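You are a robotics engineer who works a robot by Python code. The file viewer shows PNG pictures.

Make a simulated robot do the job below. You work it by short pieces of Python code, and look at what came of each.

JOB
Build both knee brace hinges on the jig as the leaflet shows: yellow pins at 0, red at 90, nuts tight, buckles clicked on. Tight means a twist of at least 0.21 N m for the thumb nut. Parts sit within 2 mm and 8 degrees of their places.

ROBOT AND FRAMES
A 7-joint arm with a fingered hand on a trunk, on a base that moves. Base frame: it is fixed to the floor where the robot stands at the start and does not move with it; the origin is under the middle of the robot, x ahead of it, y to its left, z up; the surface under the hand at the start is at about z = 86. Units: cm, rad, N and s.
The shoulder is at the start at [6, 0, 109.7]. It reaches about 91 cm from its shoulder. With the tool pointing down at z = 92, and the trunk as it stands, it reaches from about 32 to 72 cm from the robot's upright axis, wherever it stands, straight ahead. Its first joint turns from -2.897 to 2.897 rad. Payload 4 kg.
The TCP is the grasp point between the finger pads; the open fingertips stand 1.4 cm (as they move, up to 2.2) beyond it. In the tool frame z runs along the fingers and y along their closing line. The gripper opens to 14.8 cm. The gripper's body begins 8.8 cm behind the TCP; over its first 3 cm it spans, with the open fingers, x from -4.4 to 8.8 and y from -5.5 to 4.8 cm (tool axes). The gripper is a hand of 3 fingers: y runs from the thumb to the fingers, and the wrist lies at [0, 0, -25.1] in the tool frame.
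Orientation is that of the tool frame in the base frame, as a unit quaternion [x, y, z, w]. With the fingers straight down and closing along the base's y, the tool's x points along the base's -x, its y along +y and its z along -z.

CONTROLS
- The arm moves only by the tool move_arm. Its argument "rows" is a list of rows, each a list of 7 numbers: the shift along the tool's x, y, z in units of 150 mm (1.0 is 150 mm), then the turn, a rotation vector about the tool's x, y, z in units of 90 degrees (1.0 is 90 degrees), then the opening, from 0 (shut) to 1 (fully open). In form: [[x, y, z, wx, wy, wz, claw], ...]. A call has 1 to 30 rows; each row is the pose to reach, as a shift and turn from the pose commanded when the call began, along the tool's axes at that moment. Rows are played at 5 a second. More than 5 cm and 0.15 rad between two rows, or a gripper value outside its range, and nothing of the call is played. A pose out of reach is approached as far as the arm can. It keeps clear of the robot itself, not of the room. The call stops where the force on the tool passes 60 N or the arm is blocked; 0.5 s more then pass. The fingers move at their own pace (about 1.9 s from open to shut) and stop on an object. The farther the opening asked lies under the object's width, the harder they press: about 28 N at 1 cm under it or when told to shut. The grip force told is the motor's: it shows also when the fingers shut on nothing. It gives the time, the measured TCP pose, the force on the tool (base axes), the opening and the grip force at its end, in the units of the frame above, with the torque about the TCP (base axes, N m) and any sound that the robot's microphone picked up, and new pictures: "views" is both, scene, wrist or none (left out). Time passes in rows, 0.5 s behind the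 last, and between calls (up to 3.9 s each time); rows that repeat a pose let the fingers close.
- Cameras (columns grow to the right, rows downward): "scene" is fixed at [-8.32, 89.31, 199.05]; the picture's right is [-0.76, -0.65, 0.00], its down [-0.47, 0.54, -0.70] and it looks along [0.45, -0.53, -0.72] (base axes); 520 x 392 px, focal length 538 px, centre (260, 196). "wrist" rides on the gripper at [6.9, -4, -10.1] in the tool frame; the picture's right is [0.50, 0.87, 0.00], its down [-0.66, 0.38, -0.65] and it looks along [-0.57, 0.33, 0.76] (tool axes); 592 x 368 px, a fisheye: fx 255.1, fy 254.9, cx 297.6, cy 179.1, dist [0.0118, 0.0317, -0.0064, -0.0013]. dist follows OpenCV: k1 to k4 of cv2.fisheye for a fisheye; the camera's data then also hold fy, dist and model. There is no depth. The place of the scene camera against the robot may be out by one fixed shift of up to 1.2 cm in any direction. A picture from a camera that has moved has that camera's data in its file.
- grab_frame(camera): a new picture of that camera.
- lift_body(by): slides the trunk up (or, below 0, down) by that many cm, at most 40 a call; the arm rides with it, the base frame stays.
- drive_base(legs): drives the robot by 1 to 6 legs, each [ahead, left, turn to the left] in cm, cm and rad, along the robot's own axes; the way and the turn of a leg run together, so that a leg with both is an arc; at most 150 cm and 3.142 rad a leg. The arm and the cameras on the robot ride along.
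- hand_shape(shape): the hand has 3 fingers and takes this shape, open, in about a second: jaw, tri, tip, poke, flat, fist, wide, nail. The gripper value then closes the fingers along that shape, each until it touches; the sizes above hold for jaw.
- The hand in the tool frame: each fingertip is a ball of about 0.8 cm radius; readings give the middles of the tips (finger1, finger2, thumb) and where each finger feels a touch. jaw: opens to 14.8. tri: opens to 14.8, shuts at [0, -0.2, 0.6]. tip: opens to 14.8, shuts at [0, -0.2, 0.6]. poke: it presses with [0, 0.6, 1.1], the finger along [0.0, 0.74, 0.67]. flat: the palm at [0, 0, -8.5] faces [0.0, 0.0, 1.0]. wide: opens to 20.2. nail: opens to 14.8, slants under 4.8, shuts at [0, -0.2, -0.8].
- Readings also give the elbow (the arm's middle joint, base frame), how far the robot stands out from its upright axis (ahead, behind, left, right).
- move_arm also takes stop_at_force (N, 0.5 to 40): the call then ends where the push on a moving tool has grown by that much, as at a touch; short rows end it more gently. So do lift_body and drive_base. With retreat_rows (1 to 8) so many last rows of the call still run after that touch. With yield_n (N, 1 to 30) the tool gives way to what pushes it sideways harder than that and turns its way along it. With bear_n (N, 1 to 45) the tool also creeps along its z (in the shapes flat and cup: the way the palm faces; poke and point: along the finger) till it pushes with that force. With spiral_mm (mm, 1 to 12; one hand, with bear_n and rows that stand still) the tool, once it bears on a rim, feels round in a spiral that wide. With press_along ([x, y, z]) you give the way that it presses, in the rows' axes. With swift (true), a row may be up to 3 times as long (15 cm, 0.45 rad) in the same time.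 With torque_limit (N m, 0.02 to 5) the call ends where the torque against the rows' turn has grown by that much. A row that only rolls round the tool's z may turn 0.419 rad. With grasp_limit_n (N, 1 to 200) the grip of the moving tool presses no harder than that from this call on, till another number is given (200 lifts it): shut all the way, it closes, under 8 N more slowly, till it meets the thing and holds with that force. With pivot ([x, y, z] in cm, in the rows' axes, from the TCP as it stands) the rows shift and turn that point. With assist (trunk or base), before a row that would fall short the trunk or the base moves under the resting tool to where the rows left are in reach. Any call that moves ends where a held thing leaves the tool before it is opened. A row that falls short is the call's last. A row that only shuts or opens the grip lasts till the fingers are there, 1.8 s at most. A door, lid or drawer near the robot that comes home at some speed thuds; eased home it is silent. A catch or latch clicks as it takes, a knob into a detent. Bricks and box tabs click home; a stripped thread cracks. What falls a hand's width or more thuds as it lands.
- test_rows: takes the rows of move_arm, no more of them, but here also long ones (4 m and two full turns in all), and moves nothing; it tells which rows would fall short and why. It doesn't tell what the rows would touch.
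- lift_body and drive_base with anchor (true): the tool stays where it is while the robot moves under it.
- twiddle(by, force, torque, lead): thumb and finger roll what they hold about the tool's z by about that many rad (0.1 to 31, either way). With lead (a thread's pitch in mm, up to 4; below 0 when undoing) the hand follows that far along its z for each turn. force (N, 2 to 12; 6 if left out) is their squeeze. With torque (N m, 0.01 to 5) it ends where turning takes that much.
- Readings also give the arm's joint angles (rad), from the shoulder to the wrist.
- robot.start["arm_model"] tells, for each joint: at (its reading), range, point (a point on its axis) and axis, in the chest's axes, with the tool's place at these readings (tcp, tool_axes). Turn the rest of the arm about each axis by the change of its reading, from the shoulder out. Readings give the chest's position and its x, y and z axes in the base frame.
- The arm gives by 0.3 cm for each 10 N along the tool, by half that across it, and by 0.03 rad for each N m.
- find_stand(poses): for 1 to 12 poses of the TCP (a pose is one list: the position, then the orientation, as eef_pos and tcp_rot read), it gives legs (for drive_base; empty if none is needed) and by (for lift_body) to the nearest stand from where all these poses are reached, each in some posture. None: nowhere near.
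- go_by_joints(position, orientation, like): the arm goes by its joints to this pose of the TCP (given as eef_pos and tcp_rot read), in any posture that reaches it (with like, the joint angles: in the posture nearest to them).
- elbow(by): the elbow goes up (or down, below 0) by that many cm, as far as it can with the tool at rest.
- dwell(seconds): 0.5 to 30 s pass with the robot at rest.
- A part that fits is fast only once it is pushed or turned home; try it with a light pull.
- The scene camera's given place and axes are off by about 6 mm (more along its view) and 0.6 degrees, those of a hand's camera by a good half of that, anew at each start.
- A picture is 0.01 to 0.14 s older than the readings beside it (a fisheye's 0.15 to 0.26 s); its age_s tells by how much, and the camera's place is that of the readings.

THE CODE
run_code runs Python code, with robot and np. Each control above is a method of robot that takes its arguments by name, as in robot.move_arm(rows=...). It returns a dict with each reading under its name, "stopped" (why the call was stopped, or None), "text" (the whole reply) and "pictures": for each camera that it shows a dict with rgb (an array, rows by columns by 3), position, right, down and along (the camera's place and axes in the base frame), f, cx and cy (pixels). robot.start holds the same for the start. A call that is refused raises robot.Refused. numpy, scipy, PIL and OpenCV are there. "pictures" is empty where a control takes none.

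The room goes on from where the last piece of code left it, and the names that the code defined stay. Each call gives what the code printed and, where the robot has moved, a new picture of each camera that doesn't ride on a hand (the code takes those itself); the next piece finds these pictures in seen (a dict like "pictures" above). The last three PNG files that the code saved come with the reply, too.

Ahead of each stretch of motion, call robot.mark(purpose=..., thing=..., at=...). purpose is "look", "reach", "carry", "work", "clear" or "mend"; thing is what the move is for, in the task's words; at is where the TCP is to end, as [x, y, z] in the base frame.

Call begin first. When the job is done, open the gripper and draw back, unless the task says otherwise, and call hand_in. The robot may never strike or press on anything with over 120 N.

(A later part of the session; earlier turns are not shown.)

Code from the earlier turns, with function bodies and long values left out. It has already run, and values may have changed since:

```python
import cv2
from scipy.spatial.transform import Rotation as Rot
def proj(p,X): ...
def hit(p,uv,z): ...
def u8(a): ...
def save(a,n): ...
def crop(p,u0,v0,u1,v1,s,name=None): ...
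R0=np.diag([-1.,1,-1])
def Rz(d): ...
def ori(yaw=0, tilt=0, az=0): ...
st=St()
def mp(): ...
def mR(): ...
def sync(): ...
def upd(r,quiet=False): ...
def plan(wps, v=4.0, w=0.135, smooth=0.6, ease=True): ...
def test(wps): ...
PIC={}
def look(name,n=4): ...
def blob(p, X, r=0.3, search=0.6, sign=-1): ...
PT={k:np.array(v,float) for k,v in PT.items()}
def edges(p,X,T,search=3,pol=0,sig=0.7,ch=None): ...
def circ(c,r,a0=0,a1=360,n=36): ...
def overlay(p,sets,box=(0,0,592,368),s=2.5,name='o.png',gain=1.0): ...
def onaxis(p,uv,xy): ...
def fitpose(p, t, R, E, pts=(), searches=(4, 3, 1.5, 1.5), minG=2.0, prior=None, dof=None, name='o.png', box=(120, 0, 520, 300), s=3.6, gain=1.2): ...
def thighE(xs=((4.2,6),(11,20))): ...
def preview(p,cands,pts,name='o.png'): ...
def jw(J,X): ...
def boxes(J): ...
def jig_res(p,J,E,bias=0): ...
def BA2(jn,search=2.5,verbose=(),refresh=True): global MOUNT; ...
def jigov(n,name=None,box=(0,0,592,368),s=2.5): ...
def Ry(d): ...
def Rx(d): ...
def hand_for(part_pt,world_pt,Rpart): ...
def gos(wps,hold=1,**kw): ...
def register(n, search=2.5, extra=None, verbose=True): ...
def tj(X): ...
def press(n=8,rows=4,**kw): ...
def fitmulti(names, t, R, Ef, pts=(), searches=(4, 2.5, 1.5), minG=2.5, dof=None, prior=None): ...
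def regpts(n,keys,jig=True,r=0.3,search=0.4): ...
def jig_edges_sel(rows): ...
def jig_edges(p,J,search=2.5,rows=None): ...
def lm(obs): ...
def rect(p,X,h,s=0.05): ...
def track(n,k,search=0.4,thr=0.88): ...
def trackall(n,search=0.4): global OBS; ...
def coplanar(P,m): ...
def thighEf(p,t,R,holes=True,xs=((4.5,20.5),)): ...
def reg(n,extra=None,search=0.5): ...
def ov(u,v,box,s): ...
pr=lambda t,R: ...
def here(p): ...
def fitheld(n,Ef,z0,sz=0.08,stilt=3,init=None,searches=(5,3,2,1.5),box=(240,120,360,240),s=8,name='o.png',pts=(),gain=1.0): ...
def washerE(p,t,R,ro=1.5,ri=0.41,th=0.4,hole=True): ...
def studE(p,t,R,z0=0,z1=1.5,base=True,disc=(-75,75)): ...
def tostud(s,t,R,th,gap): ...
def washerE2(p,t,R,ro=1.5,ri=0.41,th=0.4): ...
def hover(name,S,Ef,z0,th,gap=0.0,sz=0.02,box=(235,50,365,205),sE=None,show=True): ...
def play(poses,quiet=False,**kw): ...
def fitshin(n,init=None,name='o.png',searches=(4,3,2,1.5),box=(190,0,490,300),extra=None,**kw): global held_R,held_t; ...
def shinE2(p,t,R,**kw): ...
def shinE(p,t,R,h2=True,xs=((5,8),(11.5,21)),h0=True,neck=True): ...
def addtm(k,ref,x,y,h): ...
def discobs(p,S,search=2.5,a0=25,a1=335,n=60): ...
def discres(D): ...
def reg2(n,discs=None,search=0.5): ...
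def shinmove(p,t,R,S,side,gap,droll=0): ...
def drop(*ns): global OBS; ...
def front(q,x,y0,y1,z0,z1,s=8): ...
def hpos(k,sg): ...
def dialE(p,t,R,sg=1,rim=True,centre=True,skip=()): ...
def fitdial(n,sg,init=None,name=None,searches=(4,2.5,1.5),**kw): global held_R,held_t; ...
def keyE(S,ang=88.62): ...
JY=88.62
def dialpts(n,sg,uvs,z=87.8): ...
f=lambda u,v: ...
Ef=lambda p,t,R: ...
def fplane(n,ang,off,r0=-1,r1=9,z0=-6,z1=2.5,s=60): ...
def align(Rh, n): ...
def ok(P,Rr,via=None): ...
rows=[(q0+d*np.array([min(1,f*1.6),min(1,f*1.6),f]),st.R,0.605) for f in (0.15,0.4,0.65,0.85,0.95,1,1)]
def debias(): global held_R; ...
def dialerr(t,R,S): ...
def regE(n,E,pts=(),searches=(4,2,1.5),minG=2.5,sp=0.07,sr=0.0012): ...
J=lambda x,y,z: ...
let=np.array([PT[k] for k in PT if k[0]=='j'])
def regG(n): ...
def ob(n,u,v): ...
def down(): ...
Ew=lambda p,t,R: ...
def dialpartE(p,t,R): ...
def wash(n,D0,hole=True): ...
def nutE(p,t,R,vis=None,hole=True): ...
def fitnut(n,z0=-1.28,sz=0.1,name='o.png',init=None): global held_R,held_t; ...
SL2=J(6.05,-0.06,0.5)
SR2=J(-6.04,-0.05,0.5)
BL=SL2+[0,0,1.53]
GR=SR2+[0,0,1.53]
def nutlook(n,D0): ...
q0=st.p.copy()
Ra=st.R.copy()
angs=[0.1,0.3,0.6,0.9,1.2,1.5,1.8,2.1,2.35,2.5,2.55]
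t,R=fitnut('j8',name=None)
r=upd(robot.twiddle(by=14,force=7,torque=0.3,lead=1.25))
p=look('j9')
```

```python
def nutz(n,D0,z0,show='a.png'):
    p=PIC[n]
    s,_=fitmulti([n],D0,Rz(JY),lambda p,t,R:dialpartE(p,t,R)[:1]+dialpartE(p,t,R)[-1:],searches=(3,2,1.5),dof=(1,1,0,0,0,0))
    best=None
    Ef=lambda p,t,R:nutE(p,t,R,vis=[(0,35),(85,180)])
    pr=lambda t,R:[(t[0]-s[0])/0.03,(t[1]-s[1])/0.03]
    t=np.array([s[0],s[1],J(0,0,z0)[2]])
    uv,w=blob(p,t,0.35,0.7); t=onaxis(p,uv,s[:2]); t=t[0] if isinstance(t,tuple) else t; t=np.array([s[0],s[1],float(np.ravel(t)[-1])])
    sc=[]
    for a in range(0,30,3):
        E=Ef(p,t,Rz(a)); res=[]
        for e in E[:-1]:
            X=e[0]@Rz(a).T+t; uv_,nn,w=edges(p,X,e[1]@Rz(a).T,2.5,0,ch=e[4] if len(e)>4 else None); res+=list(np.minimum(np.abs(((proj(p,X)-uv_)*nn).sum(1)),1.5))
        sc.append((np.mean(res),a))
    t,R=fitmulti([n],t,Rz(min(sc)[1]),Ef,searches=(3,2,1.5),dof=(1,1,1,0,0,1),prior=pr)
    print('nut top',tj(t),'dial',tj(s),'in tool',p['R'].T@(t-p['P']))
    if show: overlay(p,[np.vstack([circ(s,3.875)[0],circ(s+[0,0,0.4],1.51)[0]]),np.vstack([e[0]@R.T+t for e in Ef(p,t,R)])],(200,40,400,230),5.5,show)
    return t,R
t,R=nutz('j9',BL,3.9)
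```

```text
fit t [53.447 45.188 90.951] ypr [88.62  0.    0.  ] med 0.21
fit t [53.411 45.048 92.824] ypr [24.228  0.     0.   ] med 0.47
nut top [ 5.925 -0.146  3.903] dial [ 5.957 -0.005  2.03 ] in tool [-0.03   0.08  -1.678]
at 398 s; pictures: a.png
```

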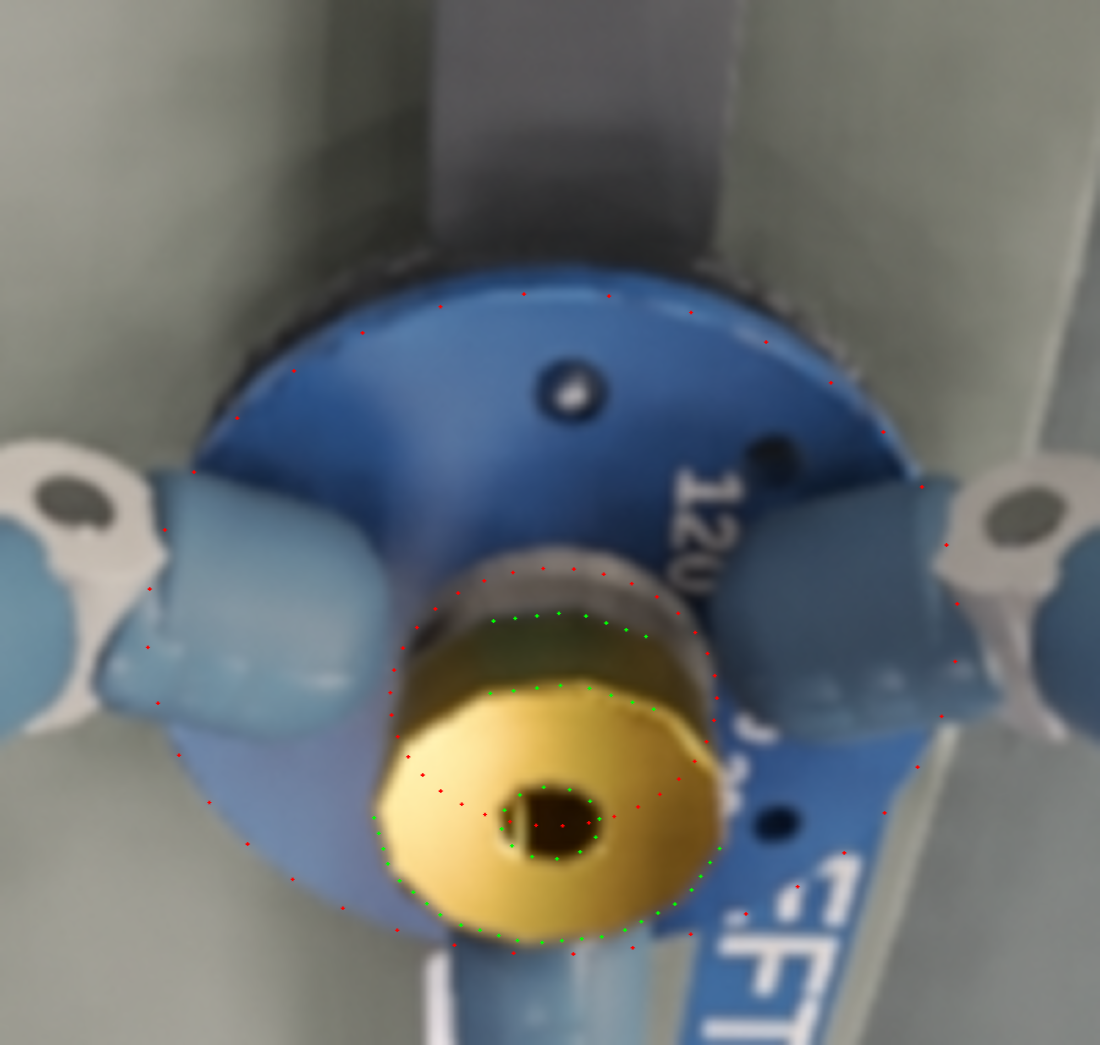

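```python
def side(n,D0,s=None):
    p=PIC[n]
    if s is None: s,_=fitmulti([n],D0,Rz(JY),lambda p,t,R:dialpartE(p,t,R)[:1],searches=(3,2,1.5),dof=(1,1,0,0,0,0))
    c=p['position']-s; a=np.arctan2(c[1],c[0]); zs=np.arange(4.9,1.5,-0.0125); an=a+np.radians(np.arange(-45,45,0.3))
    Z,A=np.meshgrid(zs,an,indexing='ij'); X=np.stack([s[0]+1.5*np.cos(A),s[1]+1.5*np.sin(A),J(0,0,0)[2]+Z],-1)
    uv=proj(p,X).astype(np.float32); im=u8(np.clip(cv2.remap(p['rgb'].astype(np.float32),uv[...,0],uv[...,1],cv2.INTER_CUBIC)*1.4,0,255)).copy()
    im=cv2.resize(im,None,fx=1,fy=2.5)
    for z in np.arange(1.6,4.9,0.2):
        v=int((4.9-z)/0.0125*2.5); cv2.line(im,(0,v),(25,v),(255,0,0),1); cv2.line(im,(140,v),(160,v),(255,0,0),1); cv2.putText(im,'%.1f'%z,(28,v+4),0,0.45,(255,0,0),1)
    return im
save(np.hstack([side(n,BL) for n in('j6','j7','j8','j9')]),'a.png')
```

```text
fit t [53.538 45.128 90.951] ypr [88.62  0.    0.  ] med 0.21
fit t [53.536 45.126 90.951] ypr [88.62  0.    0.  ] med 0.18
fit t [53.535 45.297 90.951] ypr [88.62  0.    0.  ] med 0.11
fit t [53.454 45.194 90.951] ypr [88.62  0.    0.  ] med 0.21
at 398 s; pictures: a.png
```

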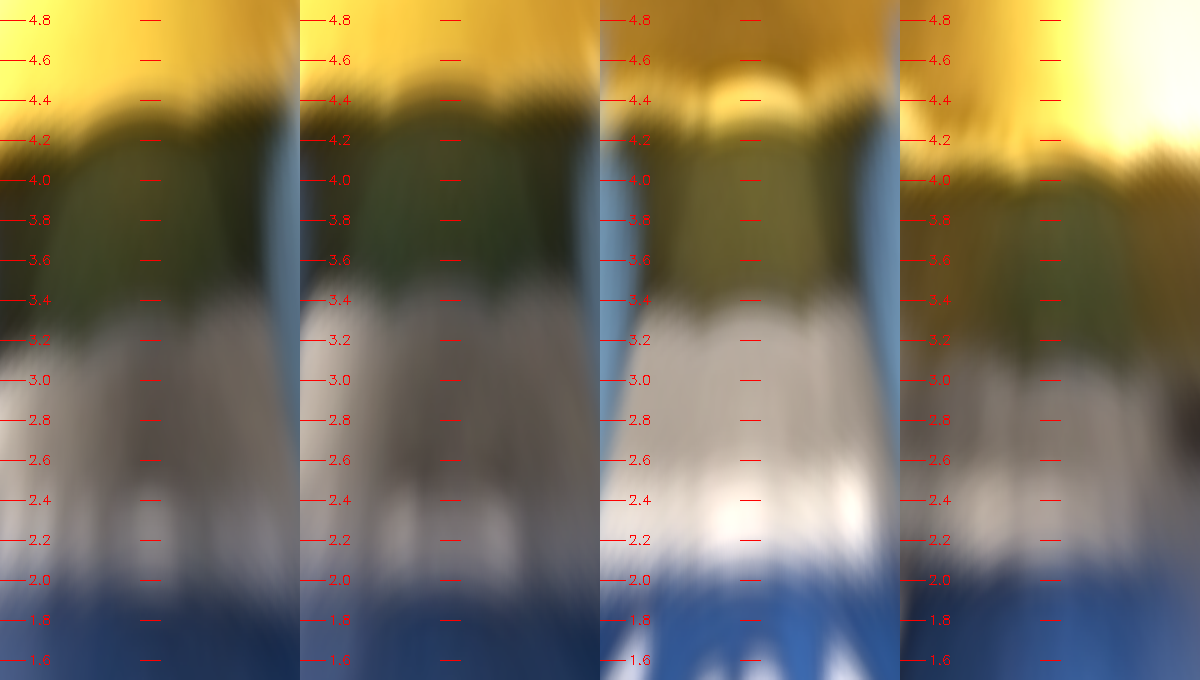

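```python
q0=st.p+[0.0,0,0.45]
r=play([(q0,st.R,st.c)]*2)
r=upd(robot.twiddle(by=26,force=7,torque=0.3,lead=1.25)); print(r['text'][-500:]); sync(); st.c=r['grip_width']/14.8
p=look('j10'); reg('j10'); crop(p,200,40,400,230,5.5,'a.png'); save(side('j10',BL),'b.png')
```

```text
clock: 398.5 | eef_pos: [53.27, 45.15, 91.65] | tcp_rot: [0.861, 0.509, 0.0, -0.003] | wrist_force: [-0.5, 0.1, -0.4] | wrist_torque: [0.01, 0.0, -0.05] | grip_width: 3.27 | gripper_force: 0.0 | fingertips: [[2.05, 1.17, -0.79], [-2.11, 1.24, -0.82], [0.01, -2.42, -0.79]] | joint angles: [-0.829, 0.969, -0.075, 1.0, 0.072, 1.173, 1.264] | joints allow a turn about the tool's z of: [1.92, -4.712] | robot x, y, heading: [4.97, 1.44, 0.002]
clock: 473.1 | eef_pos: [53.52, 44.78, 91.16] | tcp_rot: [0.718, 0.696, -0.002, -0.007] | wrist_force: [-0.3, -0.1, 1.1] | mean force: [0.33, -0.42, 0.33] | wrist_torque: [0.02, 0.01, -0.05] | grip_width: 3.66 | gripper_force: 0.1 | fingertips: [[2.25, 1.35, -0.73], [-2.22, 1.3, -0.78], [-0.05, -2.64, -0.77]] | joint angles: [-0.775, 0.972, 0.023, 1.005, -0.003, 1.168, 0.822] | robot x, y, heading: [4.96, 1.43, 0.002] | fingers rolled: 11.973 | strokes: 9 | stopped: the twist at the wrist rose to the torque asked for
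: [[2.25, 1.35, -0.73], [-2.22, 1.3, -0.78], [-0.05, -2.64, -0.77]]
joint angles: [-0.775, 0.972, 0.023, 1.005, -0.003, 1.168, 0.822]
elbow: [31.98, 22.21, 125.68]
trunk travel left (down, up): [-53.3, 5.7]
robot x, y, heading: [4.96, 1.43, 0.002]
stands out: [54.5, 33.2, 52.8, 29.4]
chest position: [4.67, 1.4, 109.86]
chest axes: [[1.0, 0.0007, -0.0001], [-0.0007, 1.0, -0.0002], [0.0001, 0.0002, 1.0]]
fingers rolled: 11.973
strokes: 9
stopped: the twist at the wrist rose to the torque asked for
reg j10 0 [0. 0. 0.] [0. 0. 0.] sd [0.07 0.07 0.07] med 0.0 cmd-act [ 0.027 -0.018 -0.073]
{}
fit t [53.516 45.28  90.951] ypr [88.62  0.    0.  ] med 0.23
at 473 s; pictures: scene, a.png, b.png
```

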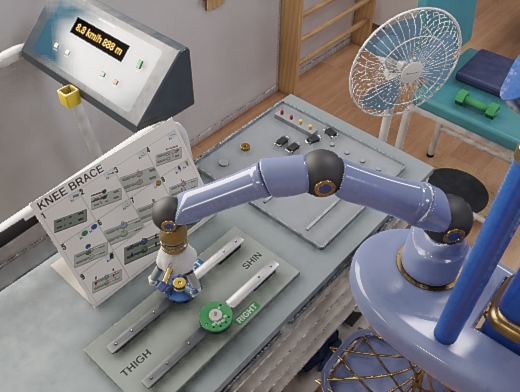

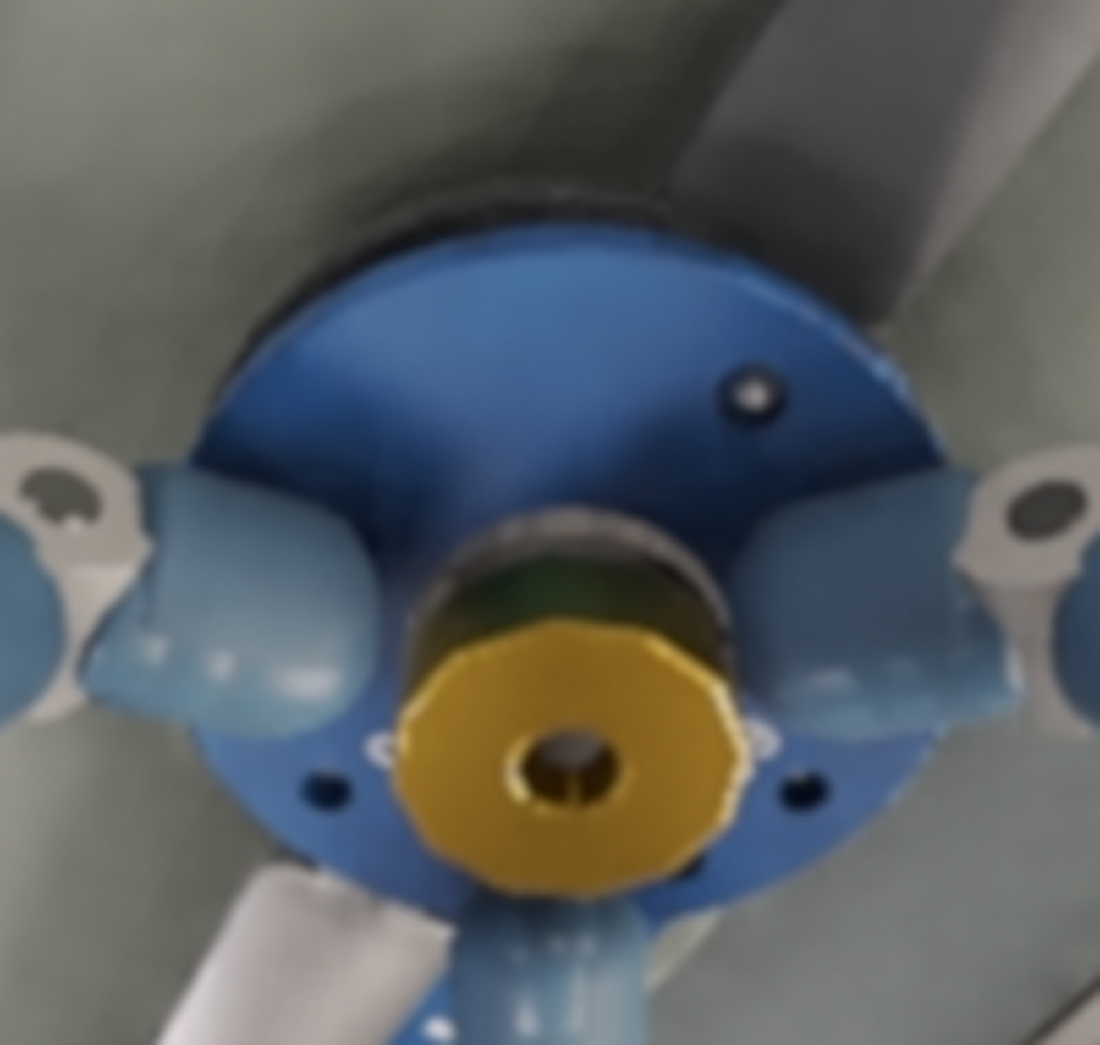

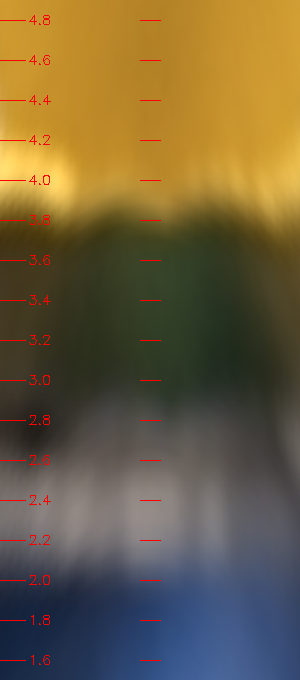

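```python
def jigsets():
    lines=np.vstack([np.array([J(x+s*1.25,y,0.5) for x in(-6.03,6.03) for y in np.arange(4.2,22,1) for s in(-1,1)]),np.array([J(x+s*1.25,y,1.42) for x in(-6.03,6.03) for y in np.arange(-21,-4.6,1) for s in(-1,1)])])
    return [np.vstack([circ(BL,3.875,n=36)[0],circ(GR,3.875,n=36)[0],lines]),np.vstack([let]+[[J(x,y,0.7 if y>0 else 1.6)] for x in(-6.03,6.03) for y in(15,-15,8.4,-19.5,19.5)])]
overlay(p,jigsets(),(0,0,592,368),2.3,'a.png')
```

```text
at 473 s; pictures: a.png
```

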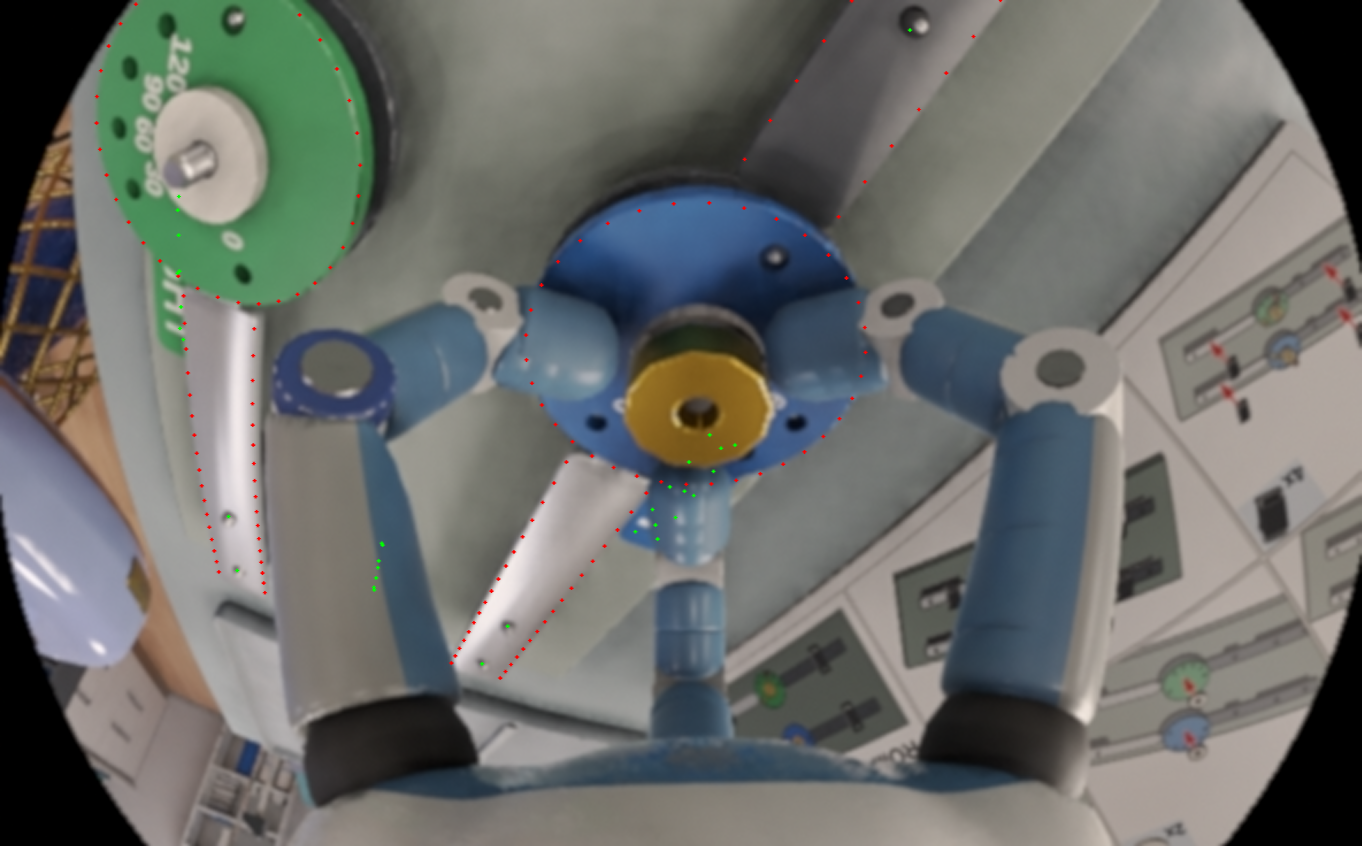

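```python
t,R=nutz('j10',BL,3.8,show=None)
yaw=np.degrees(np.arctan2(R[1,0],R[0,0])); psi=np.degrees(np.arctan2(*(st.R@R0.T)[1::-1,0]))
dl=((yaw+15)-(150+psi)+15)%30-15; print(yaw,psi,dl)
q0=np.array([st.p[0]+0.02,st.p[1]+0.42,91.42]); Ra=ori(psi+dl)
r=play([(q0,Ra,st.c)]*2+[(q0,Ra,0)]*7,grasp_limit_n=14)
rows=[(q0,Ra@Rz(np.degrees(a)),0) for a in np.arange(0.04,0.61,0.04)]
r=play(rows,torque_limit=0.27); print(r['stopped'],r['wrist_torque'],np.degrees(Rot.from_matrix(Ra.T@mR()).as_rotvec()))
p=look('j11'); t2,R2=nutz('j11',BL,3.8)
```

```text
fit t [53.528 45.276 90.951] ypr [88.62  0.    0.  ] med 0.26
fit t [53.499 45.28  92.788] ypr [22.806  0.     0.   ] med 0.86
nut top [6.007 0.088 3.868] dial [6.036 0.085 2.03 ] in tool [ 0.493 -0.031 -1.552]
22.805698969099236 -91.78527893122502 9.590977900324262
Traceback (most recent call last):
  File "code171", line 5, in <module>
    r=play([(q0,Ra,st.c)]*2+[(q0,Ra,0)]*7,grasp_limit_n=14)
  File "code63", line 7, in play
    r=upd(robot.move_arm(rows=torows(ch),**kw),quiet)
          ~~~~~~~~~~~~~~^^^^^^^^^^^^^^^^^^^^^^
Refused: row 1 steps farther than a row can; nothing moved
at 473 s; pictures: scene
```

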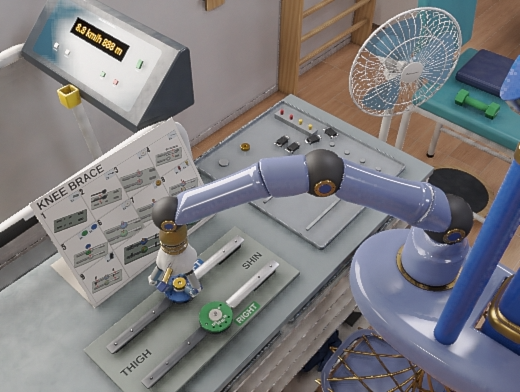

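```python
r=play([(0.5*(q0+st.p),ori(psi+dl/2),st.c),(q0,Ra,st.c)]+[(q0,Ra,0)]*7,grasp_limit_n=14)
rows=[(q0,Ra@Rz(np.degrees(a)),0) for a in np.arange(0.04,0.61,0.04)]
r=play(rows,torque_limit=0.27); print(r['stopped'],r['wrist_torque'],np.degrees(Rot.from_matrix(Ra.T@mR()).as_rotvec()))
p=look('j11'); t2,R2=nutz('j11',BL,3.8)
```

```text
clock: 477.0 | eef_pos: [53.46, 45.31, 91.55] | tcp_rot: [0.659, 0.753, 0.0, 0.0] | wrist_force: [-0.4, -0.2, 0.4] | mean force: [-0.21, -0.33, -0.22] | wrist_torque: [-0.01, 0.05, 0.01] | grip_width: 2.58 | gripper_force: 14.0 | fingertips: [[1.73, 1.01, -0.84], [-1.66, 0.99, -0.85], [-0.01, -2.06, -0.94]] | touch: [[1.16, 0.69, -0.88], [-1.28, 0.67, -0.86], [-0.02, -1.57, -0.92]] | joint angles: [-0.775, 0.979, 0.045, 0.986, -0.044, 1.176, 0.686] | joints allow a turn about the tool's z of: [2.618, -4.014] | robot x, y, heading: [4.96, 1.44, 0.002]
clock: 480.6 | eef_pos: [53.48, 45.28, 91.53] | tcp_rot: [0.786, 0.619, 0.0, 0.0] | wrist_force: [-0.7, -0.5, 1.0] | wrist_torque: [0.01, 0.03, 0.3] | grip_width: 2.55 | gripper_force: 14.0 | fingertips: [[1.59, 1.01, -0.9], [-1.65, 1.09, -0.84], [-0.01, -2.06, -0.94]] | touch: [[1.08, 0.66, -0.87], [-1.31, 0.65, -0.75], [0.11, -1.59, -0.81]] | joint angles: [-0.806, 0.983, -0.024, 0.977, 0.024, 1.183, 1.021] | joints allow a turn about the tool's z of: [2.269, -4.363] | robot x, y, heading: [4.96, 1.43, 0.002] | stopped in row 11: the torque grew by the amount asked; the commanded pose is now the measured one
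stopped in row 11: the torque grew by the amount asked; the commanded pose is now the measured one [0.01, 0.03, 0.3] [ 0.     0.    21.363]
fit t [53.509 45.257 90.951] ypr [88.62  0.    0.  ] med 0.2
fit t [53.484 45.236 92.712] ypr [33.675  0.     0.   ] med 0.6
nut top [5.993 0.044 3.791] dial [6.017 0.066 2.03 ] in tool [-0.022 -0.042 -1.257]
at 481 s; pictures: scene, a.png
```

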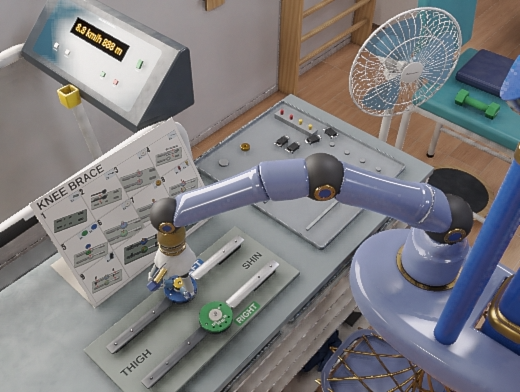

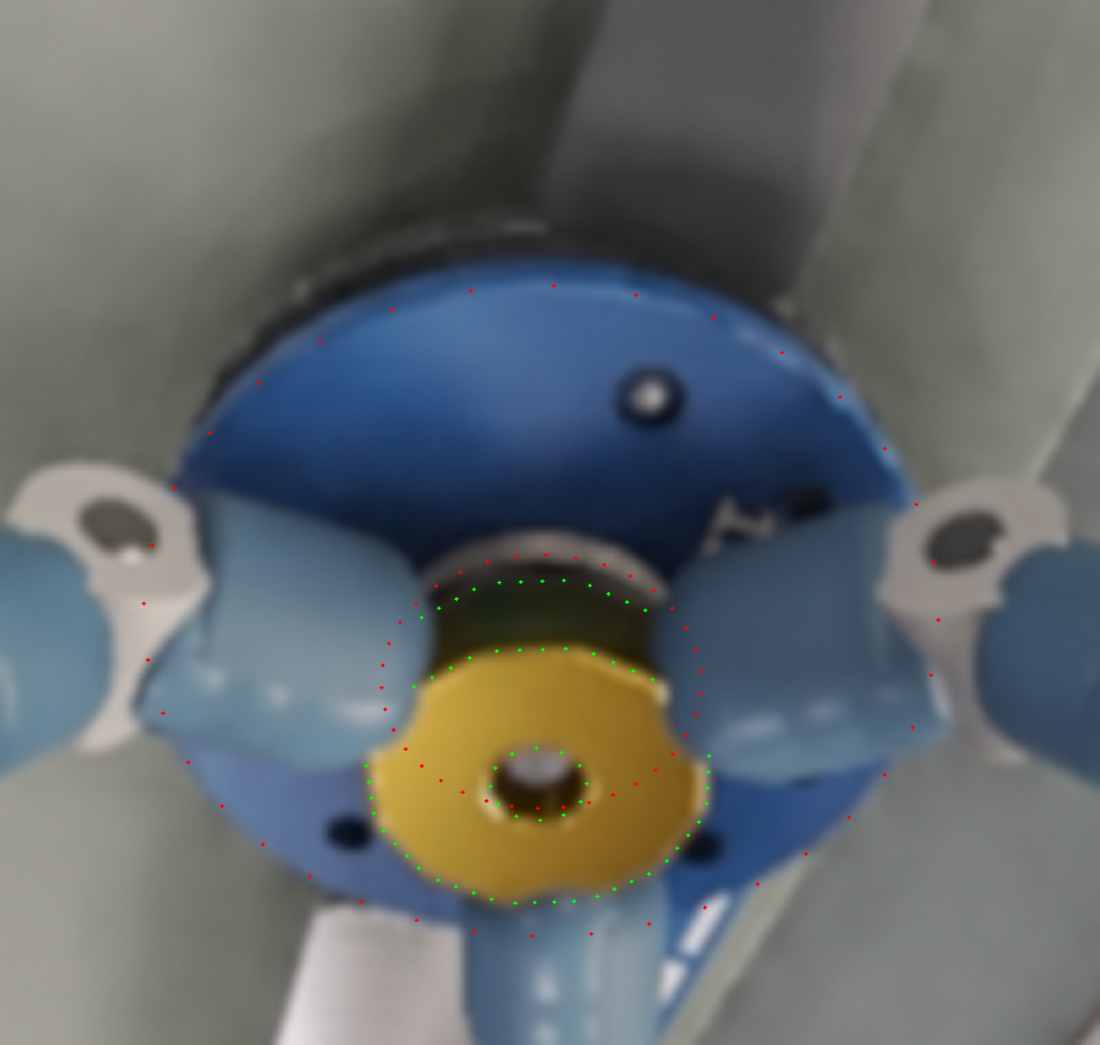

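```python
robot.mark(purpose='clear',thing='thumb nut',at=list(st.p+[0,0,3.5]))
r=play([(st.p,st.R,0.28)]*3)
p=look('j12'); t3,R3=nutz('j12',BL,3.8)
```

```text
clock: 482.2 | eef_pos: [53.48, 45.28, 91.52] | tcp_rot: [0.788, 0.615, -0.002, -0.001] | wrist_force: [0.4, 0.5, 0.3] | mean force: [-0.04, -0.27, 0.09] | wrist_torque: [0.01, -0.01, 0.01] | grip_width: 4.01 | gripper_force: 0.1 | fingertips: [[2.49, 1.39, -0.76], [-2.43, 1.42, -0.81], [0.0, -2.81, -0.9]] | joint angles: [-0.808, 0.983, -0.026, 0.977, 0.026, 1.183, 1.03] | joints allow a turn about the tool's z of: [2.269, -4.363] | robot x, y, heading: [4.96, 1.44, 0.002]
fit t [53.532 45.275 90.951] ypr [88.62  0.    0.  ] med 0.33
fit t [53.493 45.29  92.82 ] ypr [6.076 0.    0.   ] med 0.4
nut top [6.001 0.098 3.9  ] dial [6.04  0.084 2.03 ] in tool [-0.019 -0.053 -1.313]
at 482 s; pictures: scene, a.png
```

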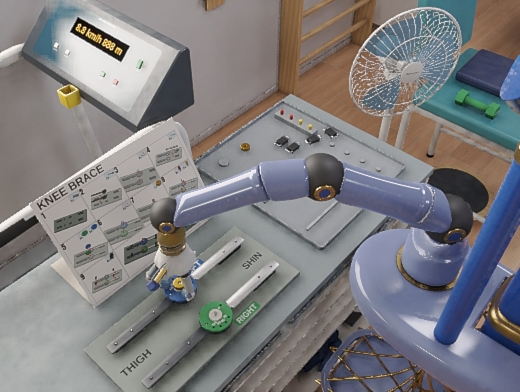

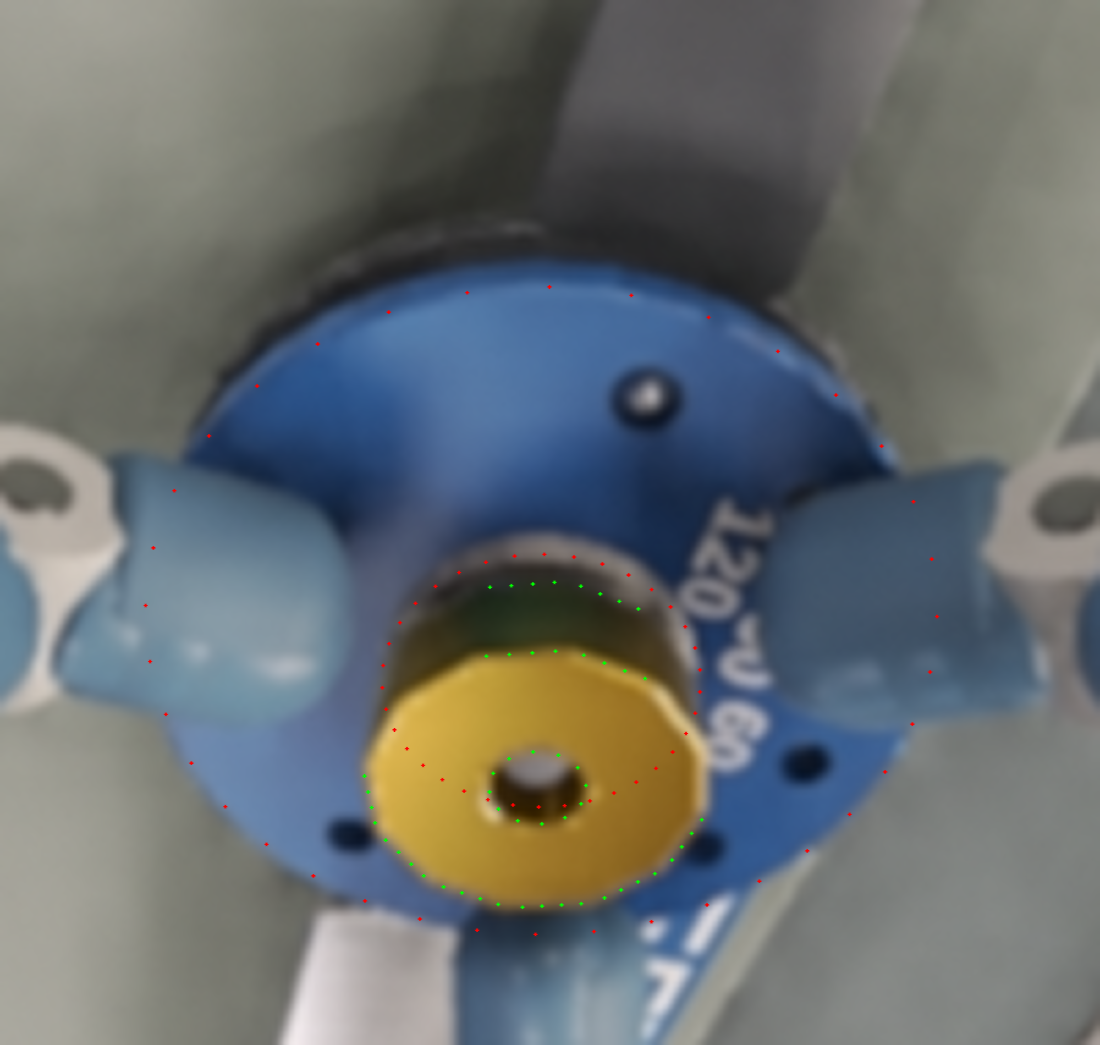

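```python
N2=PT['n2'].copy(); q0=st.p.copy(); Rl=ori(-76,6,-7)
robot.mark(purpose='reach',thing='second thumb nut',at=[N2[0],N2[1],86.85])
wps=[(q0+[0,0,3],None,0.28,1.5),(q0+[1,-7,5],None,0.28),(np.array([62,12,96.]),ori(-85),0.28),(N2+[-2.5,2,5],Rl,0.28),(N2+[-0.25,0,2.2],Rl,0.28,1.3)]
test(wps)
r=gos(wps,hold=2)
p=look('k1'); t,R=fitmulti(['k1'],N2,Rz(-1.4),nutE,dof=(1,1,0,0,0,1),searches=(5,3,2,1.5)); print(t-p['P'],st.p-p['P'])
overlay(p,[np.vstack([e[0]@R.T+t for e in nutE(p,t,R)])],(150,40,450,260),4,'a.png')
```

```text
21 every row is in reach
fingertips at the last pose, as now bent (base frame): [[78.5, -4.1, 90.7], [79.7, -8.9, 90.9], [75.0, -7.5, 90.4]]
clock: 487.0 | eef_pos: [77.83, -6.88, 89.99] | tcp_rot: [0.618, 0.784, 0.025, 0.045] | wrist_force: [0.0, 0.2, 0.1] | mean force: [0.07, -0.49, 0.17] | wrist_torque: [0.0, -0.02, 0.0] | grip_width: 4.01 | gripper_force: 0.1 | fingertips: [[2.49, 1.39, -0.76], [-2.43, 1.42, -0.81], [0.0, -2.81, -0.9]] | joint angles: [0.129, 1.199, 0.023, 0.599, -0.024, 1.241, -0.349] | joints allow a turn about the tool's z of: [3.491, -2.793] | robot x, y, heading: [4.96, 1.44, 0.002]
fit t [78.455 -6.533 87.894] ypr [0.531 0.    0.   ] med 0.61
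[ 0.651  0.318 -2.083] [0.31  0.219 0.117]
at 487 s; pictures: scene, a.png
```

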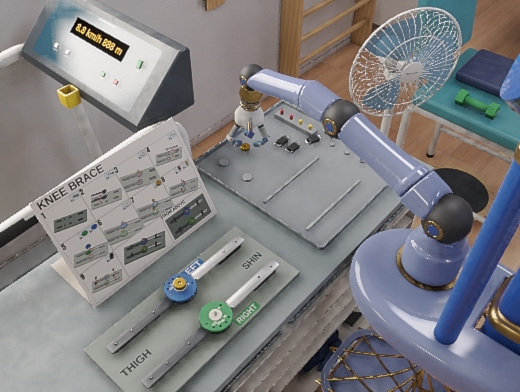

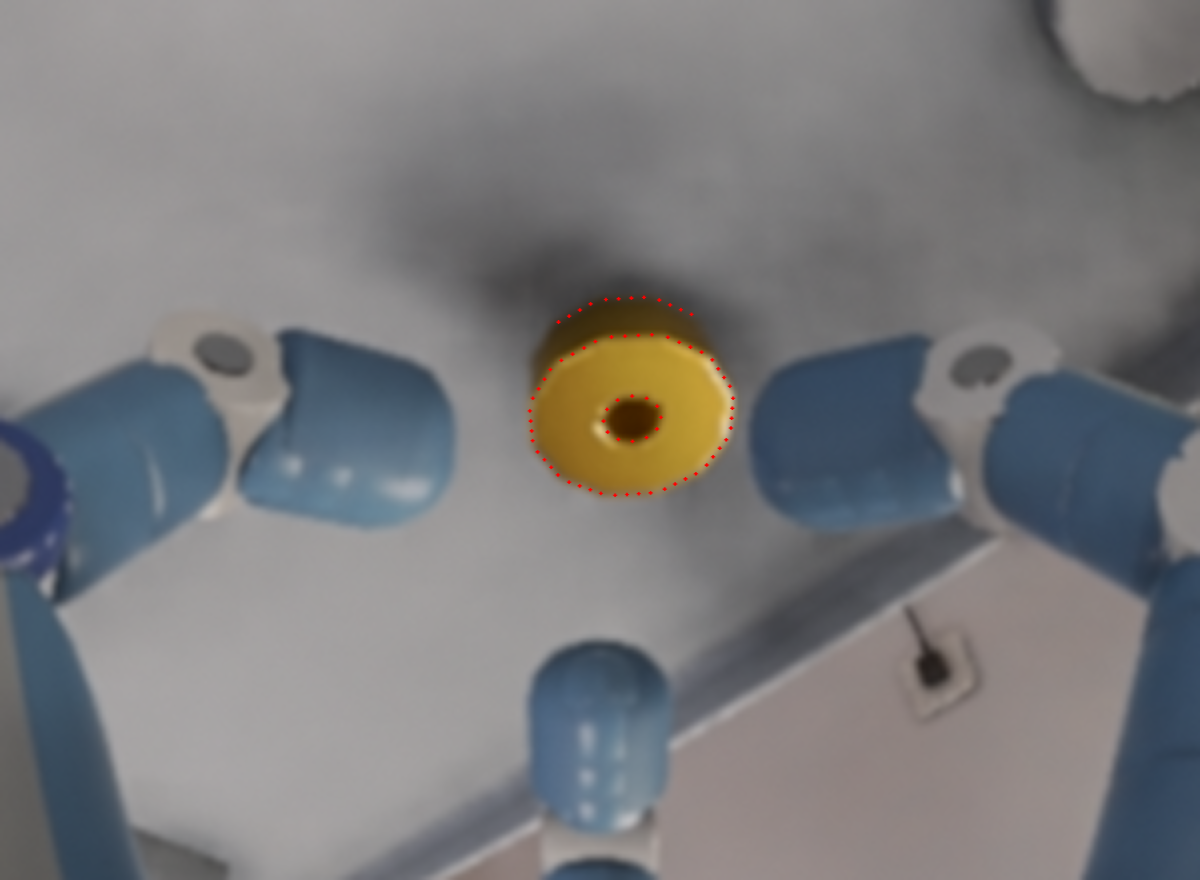

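```python
print(st.p, st.c, mp(), SR2, GR, BL)
```

```text
[78.113 -6.633 90.094] 0.28 [77.83 -6.88 89.99] [41.452 45.431 89.421] [41.452 45.431 90.951] [53.539 45.13  90.951]
at 487 s; pictures: none, as the robot has not moved
```

```python
p=look('k2')
save(p['rgb'],'a.png') if False else None
from PIL import Image
Image.fromarray(np.clip(p['rgb'],0,255).astype(np.uint8)).resize((1184,736),Image.LANCZOS).save('a.png')
print(np.array(st.r['fingertips']))
```

```text
[[ 2.49  1.39 -0.76]
 [-2.43  1.42 -0.81]
 [ 0.   -2.81 -0.9 ]]
at 487 s; pictures: a.png
```

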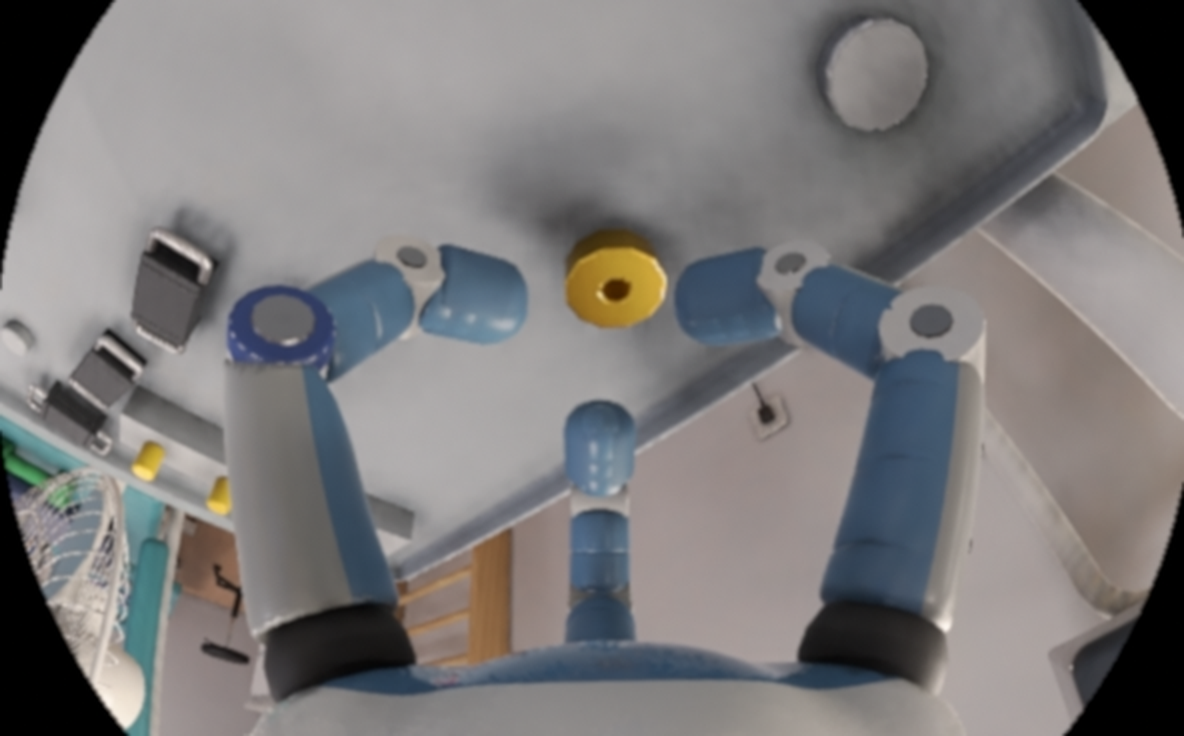

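```python
robot.mark(purpose='reach',thing='second thumb nut',at=[78.5,-6.5,86.9])
tgt=np.array([78.72,-6.36,86.95])
test([(tgt+[-0.1,0,2.0],None,None),(tgt,None,None)])
r=gos([(tgt+[-0.08,0,2.0],None,0.29),(tgt,None,0.29)],v=1.2,hold=1,stop_at_force=2.5)
p=look('k3'); crop(p,150,60,450,260,4,'a.png'); print(mp(),st.p)
```

```text
3 every row is in reach
fingertips at the last pose, as now bent (base frame): [[79.1, -3.8, 87.6], [80.3, -8.7, 87.8], [75.6, -7.2, 87.3]]
clock: 488.7 | eef_pos: [78.46, -6.7, 86.83] | tcp_rot: [0.618, 0.784, 0.025, 0.045] | wrist_force: [0.0, -0.1, -0.6] | wrist_torque: [-0.01, 0.01, -0.01] | grip_width: 4.19 | gripper_force: 0.0 | fingertips: [[2.63, 1.51, -0.83], [-2.43, 1.42, -0.81], [-0.04, -2.98, -0.82]] | joint angles: [0.122, 1.29, 0.021, 0.513, -0.024, 1.237, -0.346] | joints allow a turn about the tool's z of: [3.491, -2.793] | robot x, y, heading: [4.97, 1.44, 0.002]
[78.46 -6.7  86.83] [78.72 -6.36 86.95]
at 489 s; pictures: scene, a.png
```

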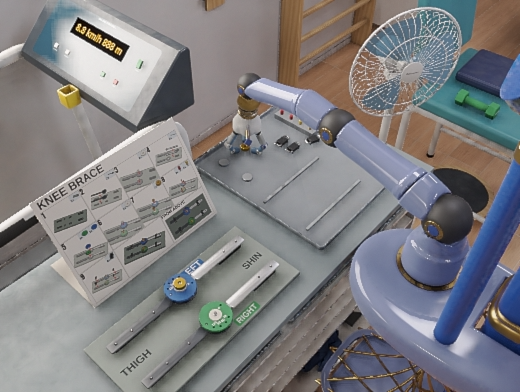

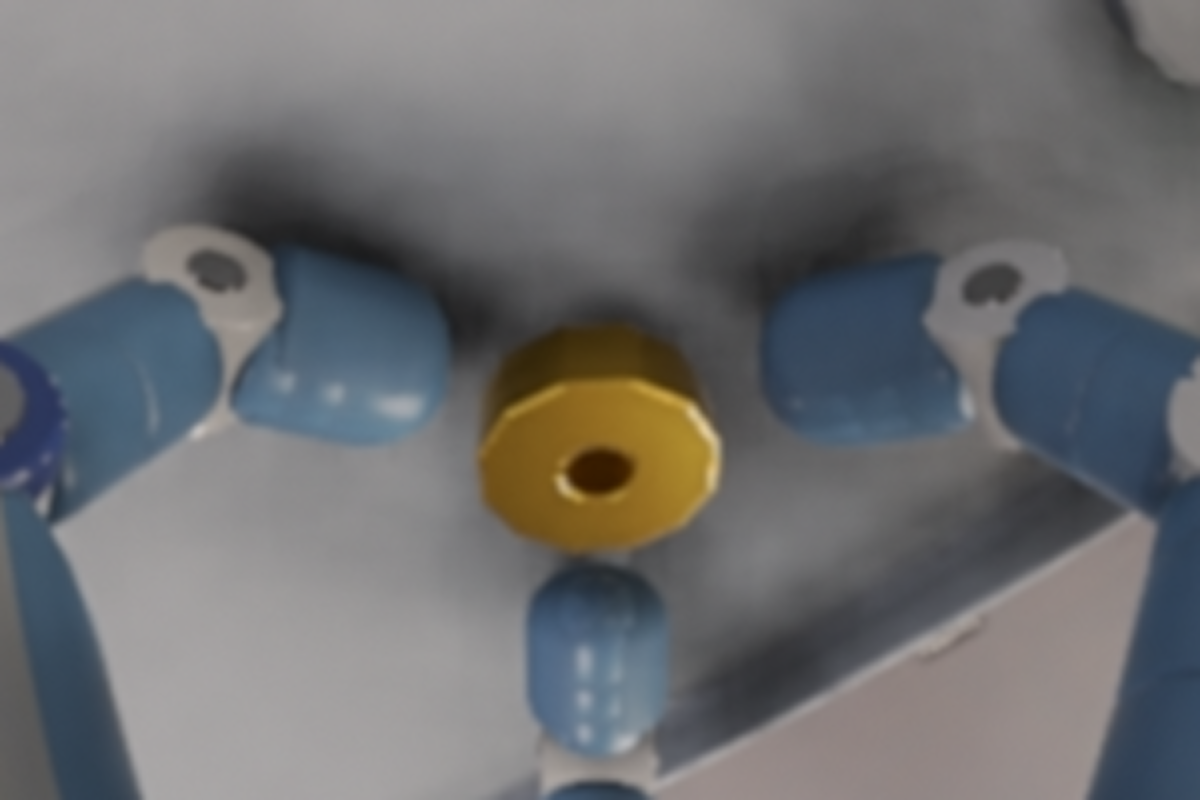

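```python
robot.mark(purpose='reach',thing='second thumb nut',at=[75.7,-6.4,86.65])
Rn=ori(-76)
a=st.p.copy(); b=np.array([75.8,-6.25,86.72])
test([(b,Rn,0.23)])
ps=[(a,st.R,0.23)]*2+plan([(b,Rn,None)],v=0.6,w=0.03)
ps=[(q,R,0.23) for q,R,c in ps]
r=play(ps+[ps[-1]],stop_at_force=4)
p=look('k4'); print(mp(),st.p)
t,R=fitnut('k4',init=(np.array([mp()[0]+0.3,mp()[1],87.89]),Rz(0.5)),sz=0.5)
print(t,Rot.from_matrix(R).as_euler('xyz',degrees=True),t-p['P'])
```

```text
3 every row is in reach
fingertips at the last pose, as now bent (base frame): [[76.3, -3.6, 87.3], [77.4, -8.5, 87.3], [72.7, -7.1, 87.4]]
clock: 491.9 | eef_pos: [75.54, -6.4, 86.86] | tcp_rot: [0.619, 0.785, -0.001, -0.003] | wrist_force: [0.4, -0.6, -1.0] | wrist_torque: [-0.01, 0.01, -0.01] | grip_width: 3.35 | gripper_force: 0.1 | fingertips: [[2.18, 1.21, -0.75], [-2.29, 1.29, -0.81], [0.01, -2.52, -0.84]] | joint angles: [0.127, 1.267, 0.023, 0.559, -0.023, 1.321, -0.349] | joints allow a turn about the tool's z of: [3.491, -2.793] | robot x, y, heading: [4.96, 1.44, 0.002]
[75.54 -6.4  86.86] [75.8  -6.25 86.72]
fit t [75.975 -6.67  87.723] ypr [13.599  0.833  0.566] med 0.12
in tool [-0.328  0.337 -0.97 ] axis [-0.008  0.009 -1.   ]
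[75.975 -6.67  87.723] [ 0.566  0.833 13.599] [ 0.41  -0.241  0.968]
at 492 s; pictures: scene, o.png
```

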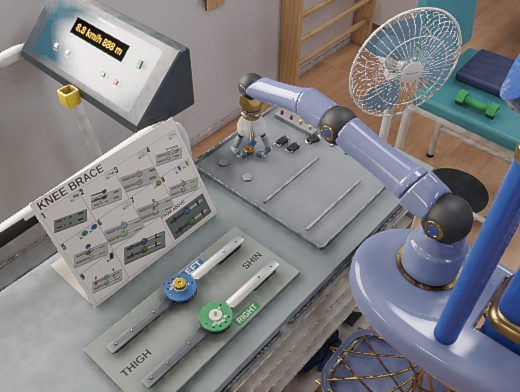

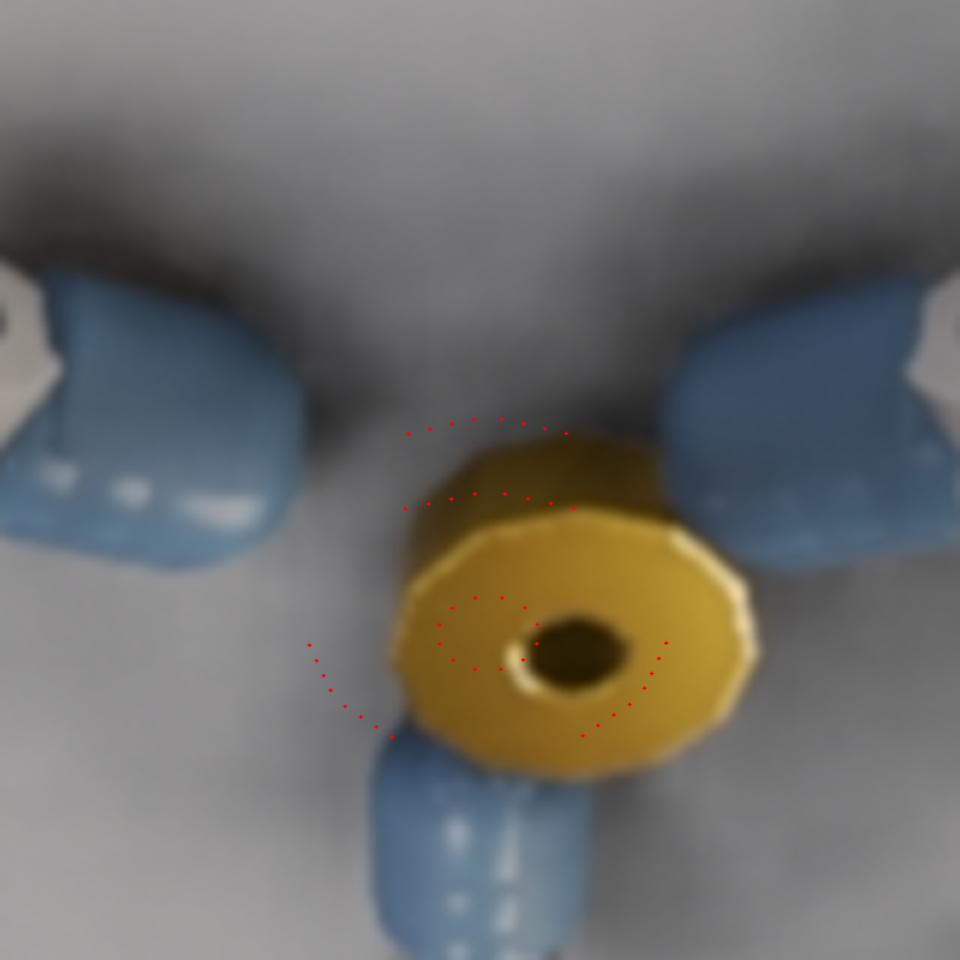

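```python
def nutfree(n,uv0,ztop=87.89):
    p=PIC[n]; t=hit(p,np.array(uv0,float),ztop); uv,w=blob(p,t,0.35,0.6); t=hit(p,uv,ztop)
    Ef=lambda p,t,R:nutE(p,t,R,vis=[(0,35),(85,160)])
    sc=[]
    for a in range(0,30,3):
        res=[]
        for e in Ef(p,t,Rz(a))[:-1]:
            X=e[0]@Rz(a).T+t; uv_,nn,w=edges(p,X,e[1]@Rz(a).T,2.5,0,ch=e[4] if len(e)>4 else None); res+=list(np.minimum(np.abs(((proj(p,X)-uv_)*nn).sum(1)),1.5))
        sc.append((np.mean(res),a))
    t,R=fitmulti([n],t,Rz(min(sc)[1]),Ef,searches=(3,2,1.5),dof=(1,1,0,0,0,1))
    overlay(p,[np.vstack([e[0]@R.T+t for e in Ef(p,t,R)])],(220,80,380,240),6,'o.png')
    print('nut-hand',t-p['P'],p['P'],mp()); return t,R
t,R=nutfree('k4',(220+577/6,80+652/6))
```

```text
fit t [76.541 -6.224 87.89 ] ypr [13.895  0.     0.   ] med 0.59
nut-hand [0.976 0.204 1.135] [75.564 -6.429 86.755] [75.54 -6.4  86.86]
at 492 s; pictures: o.png
```

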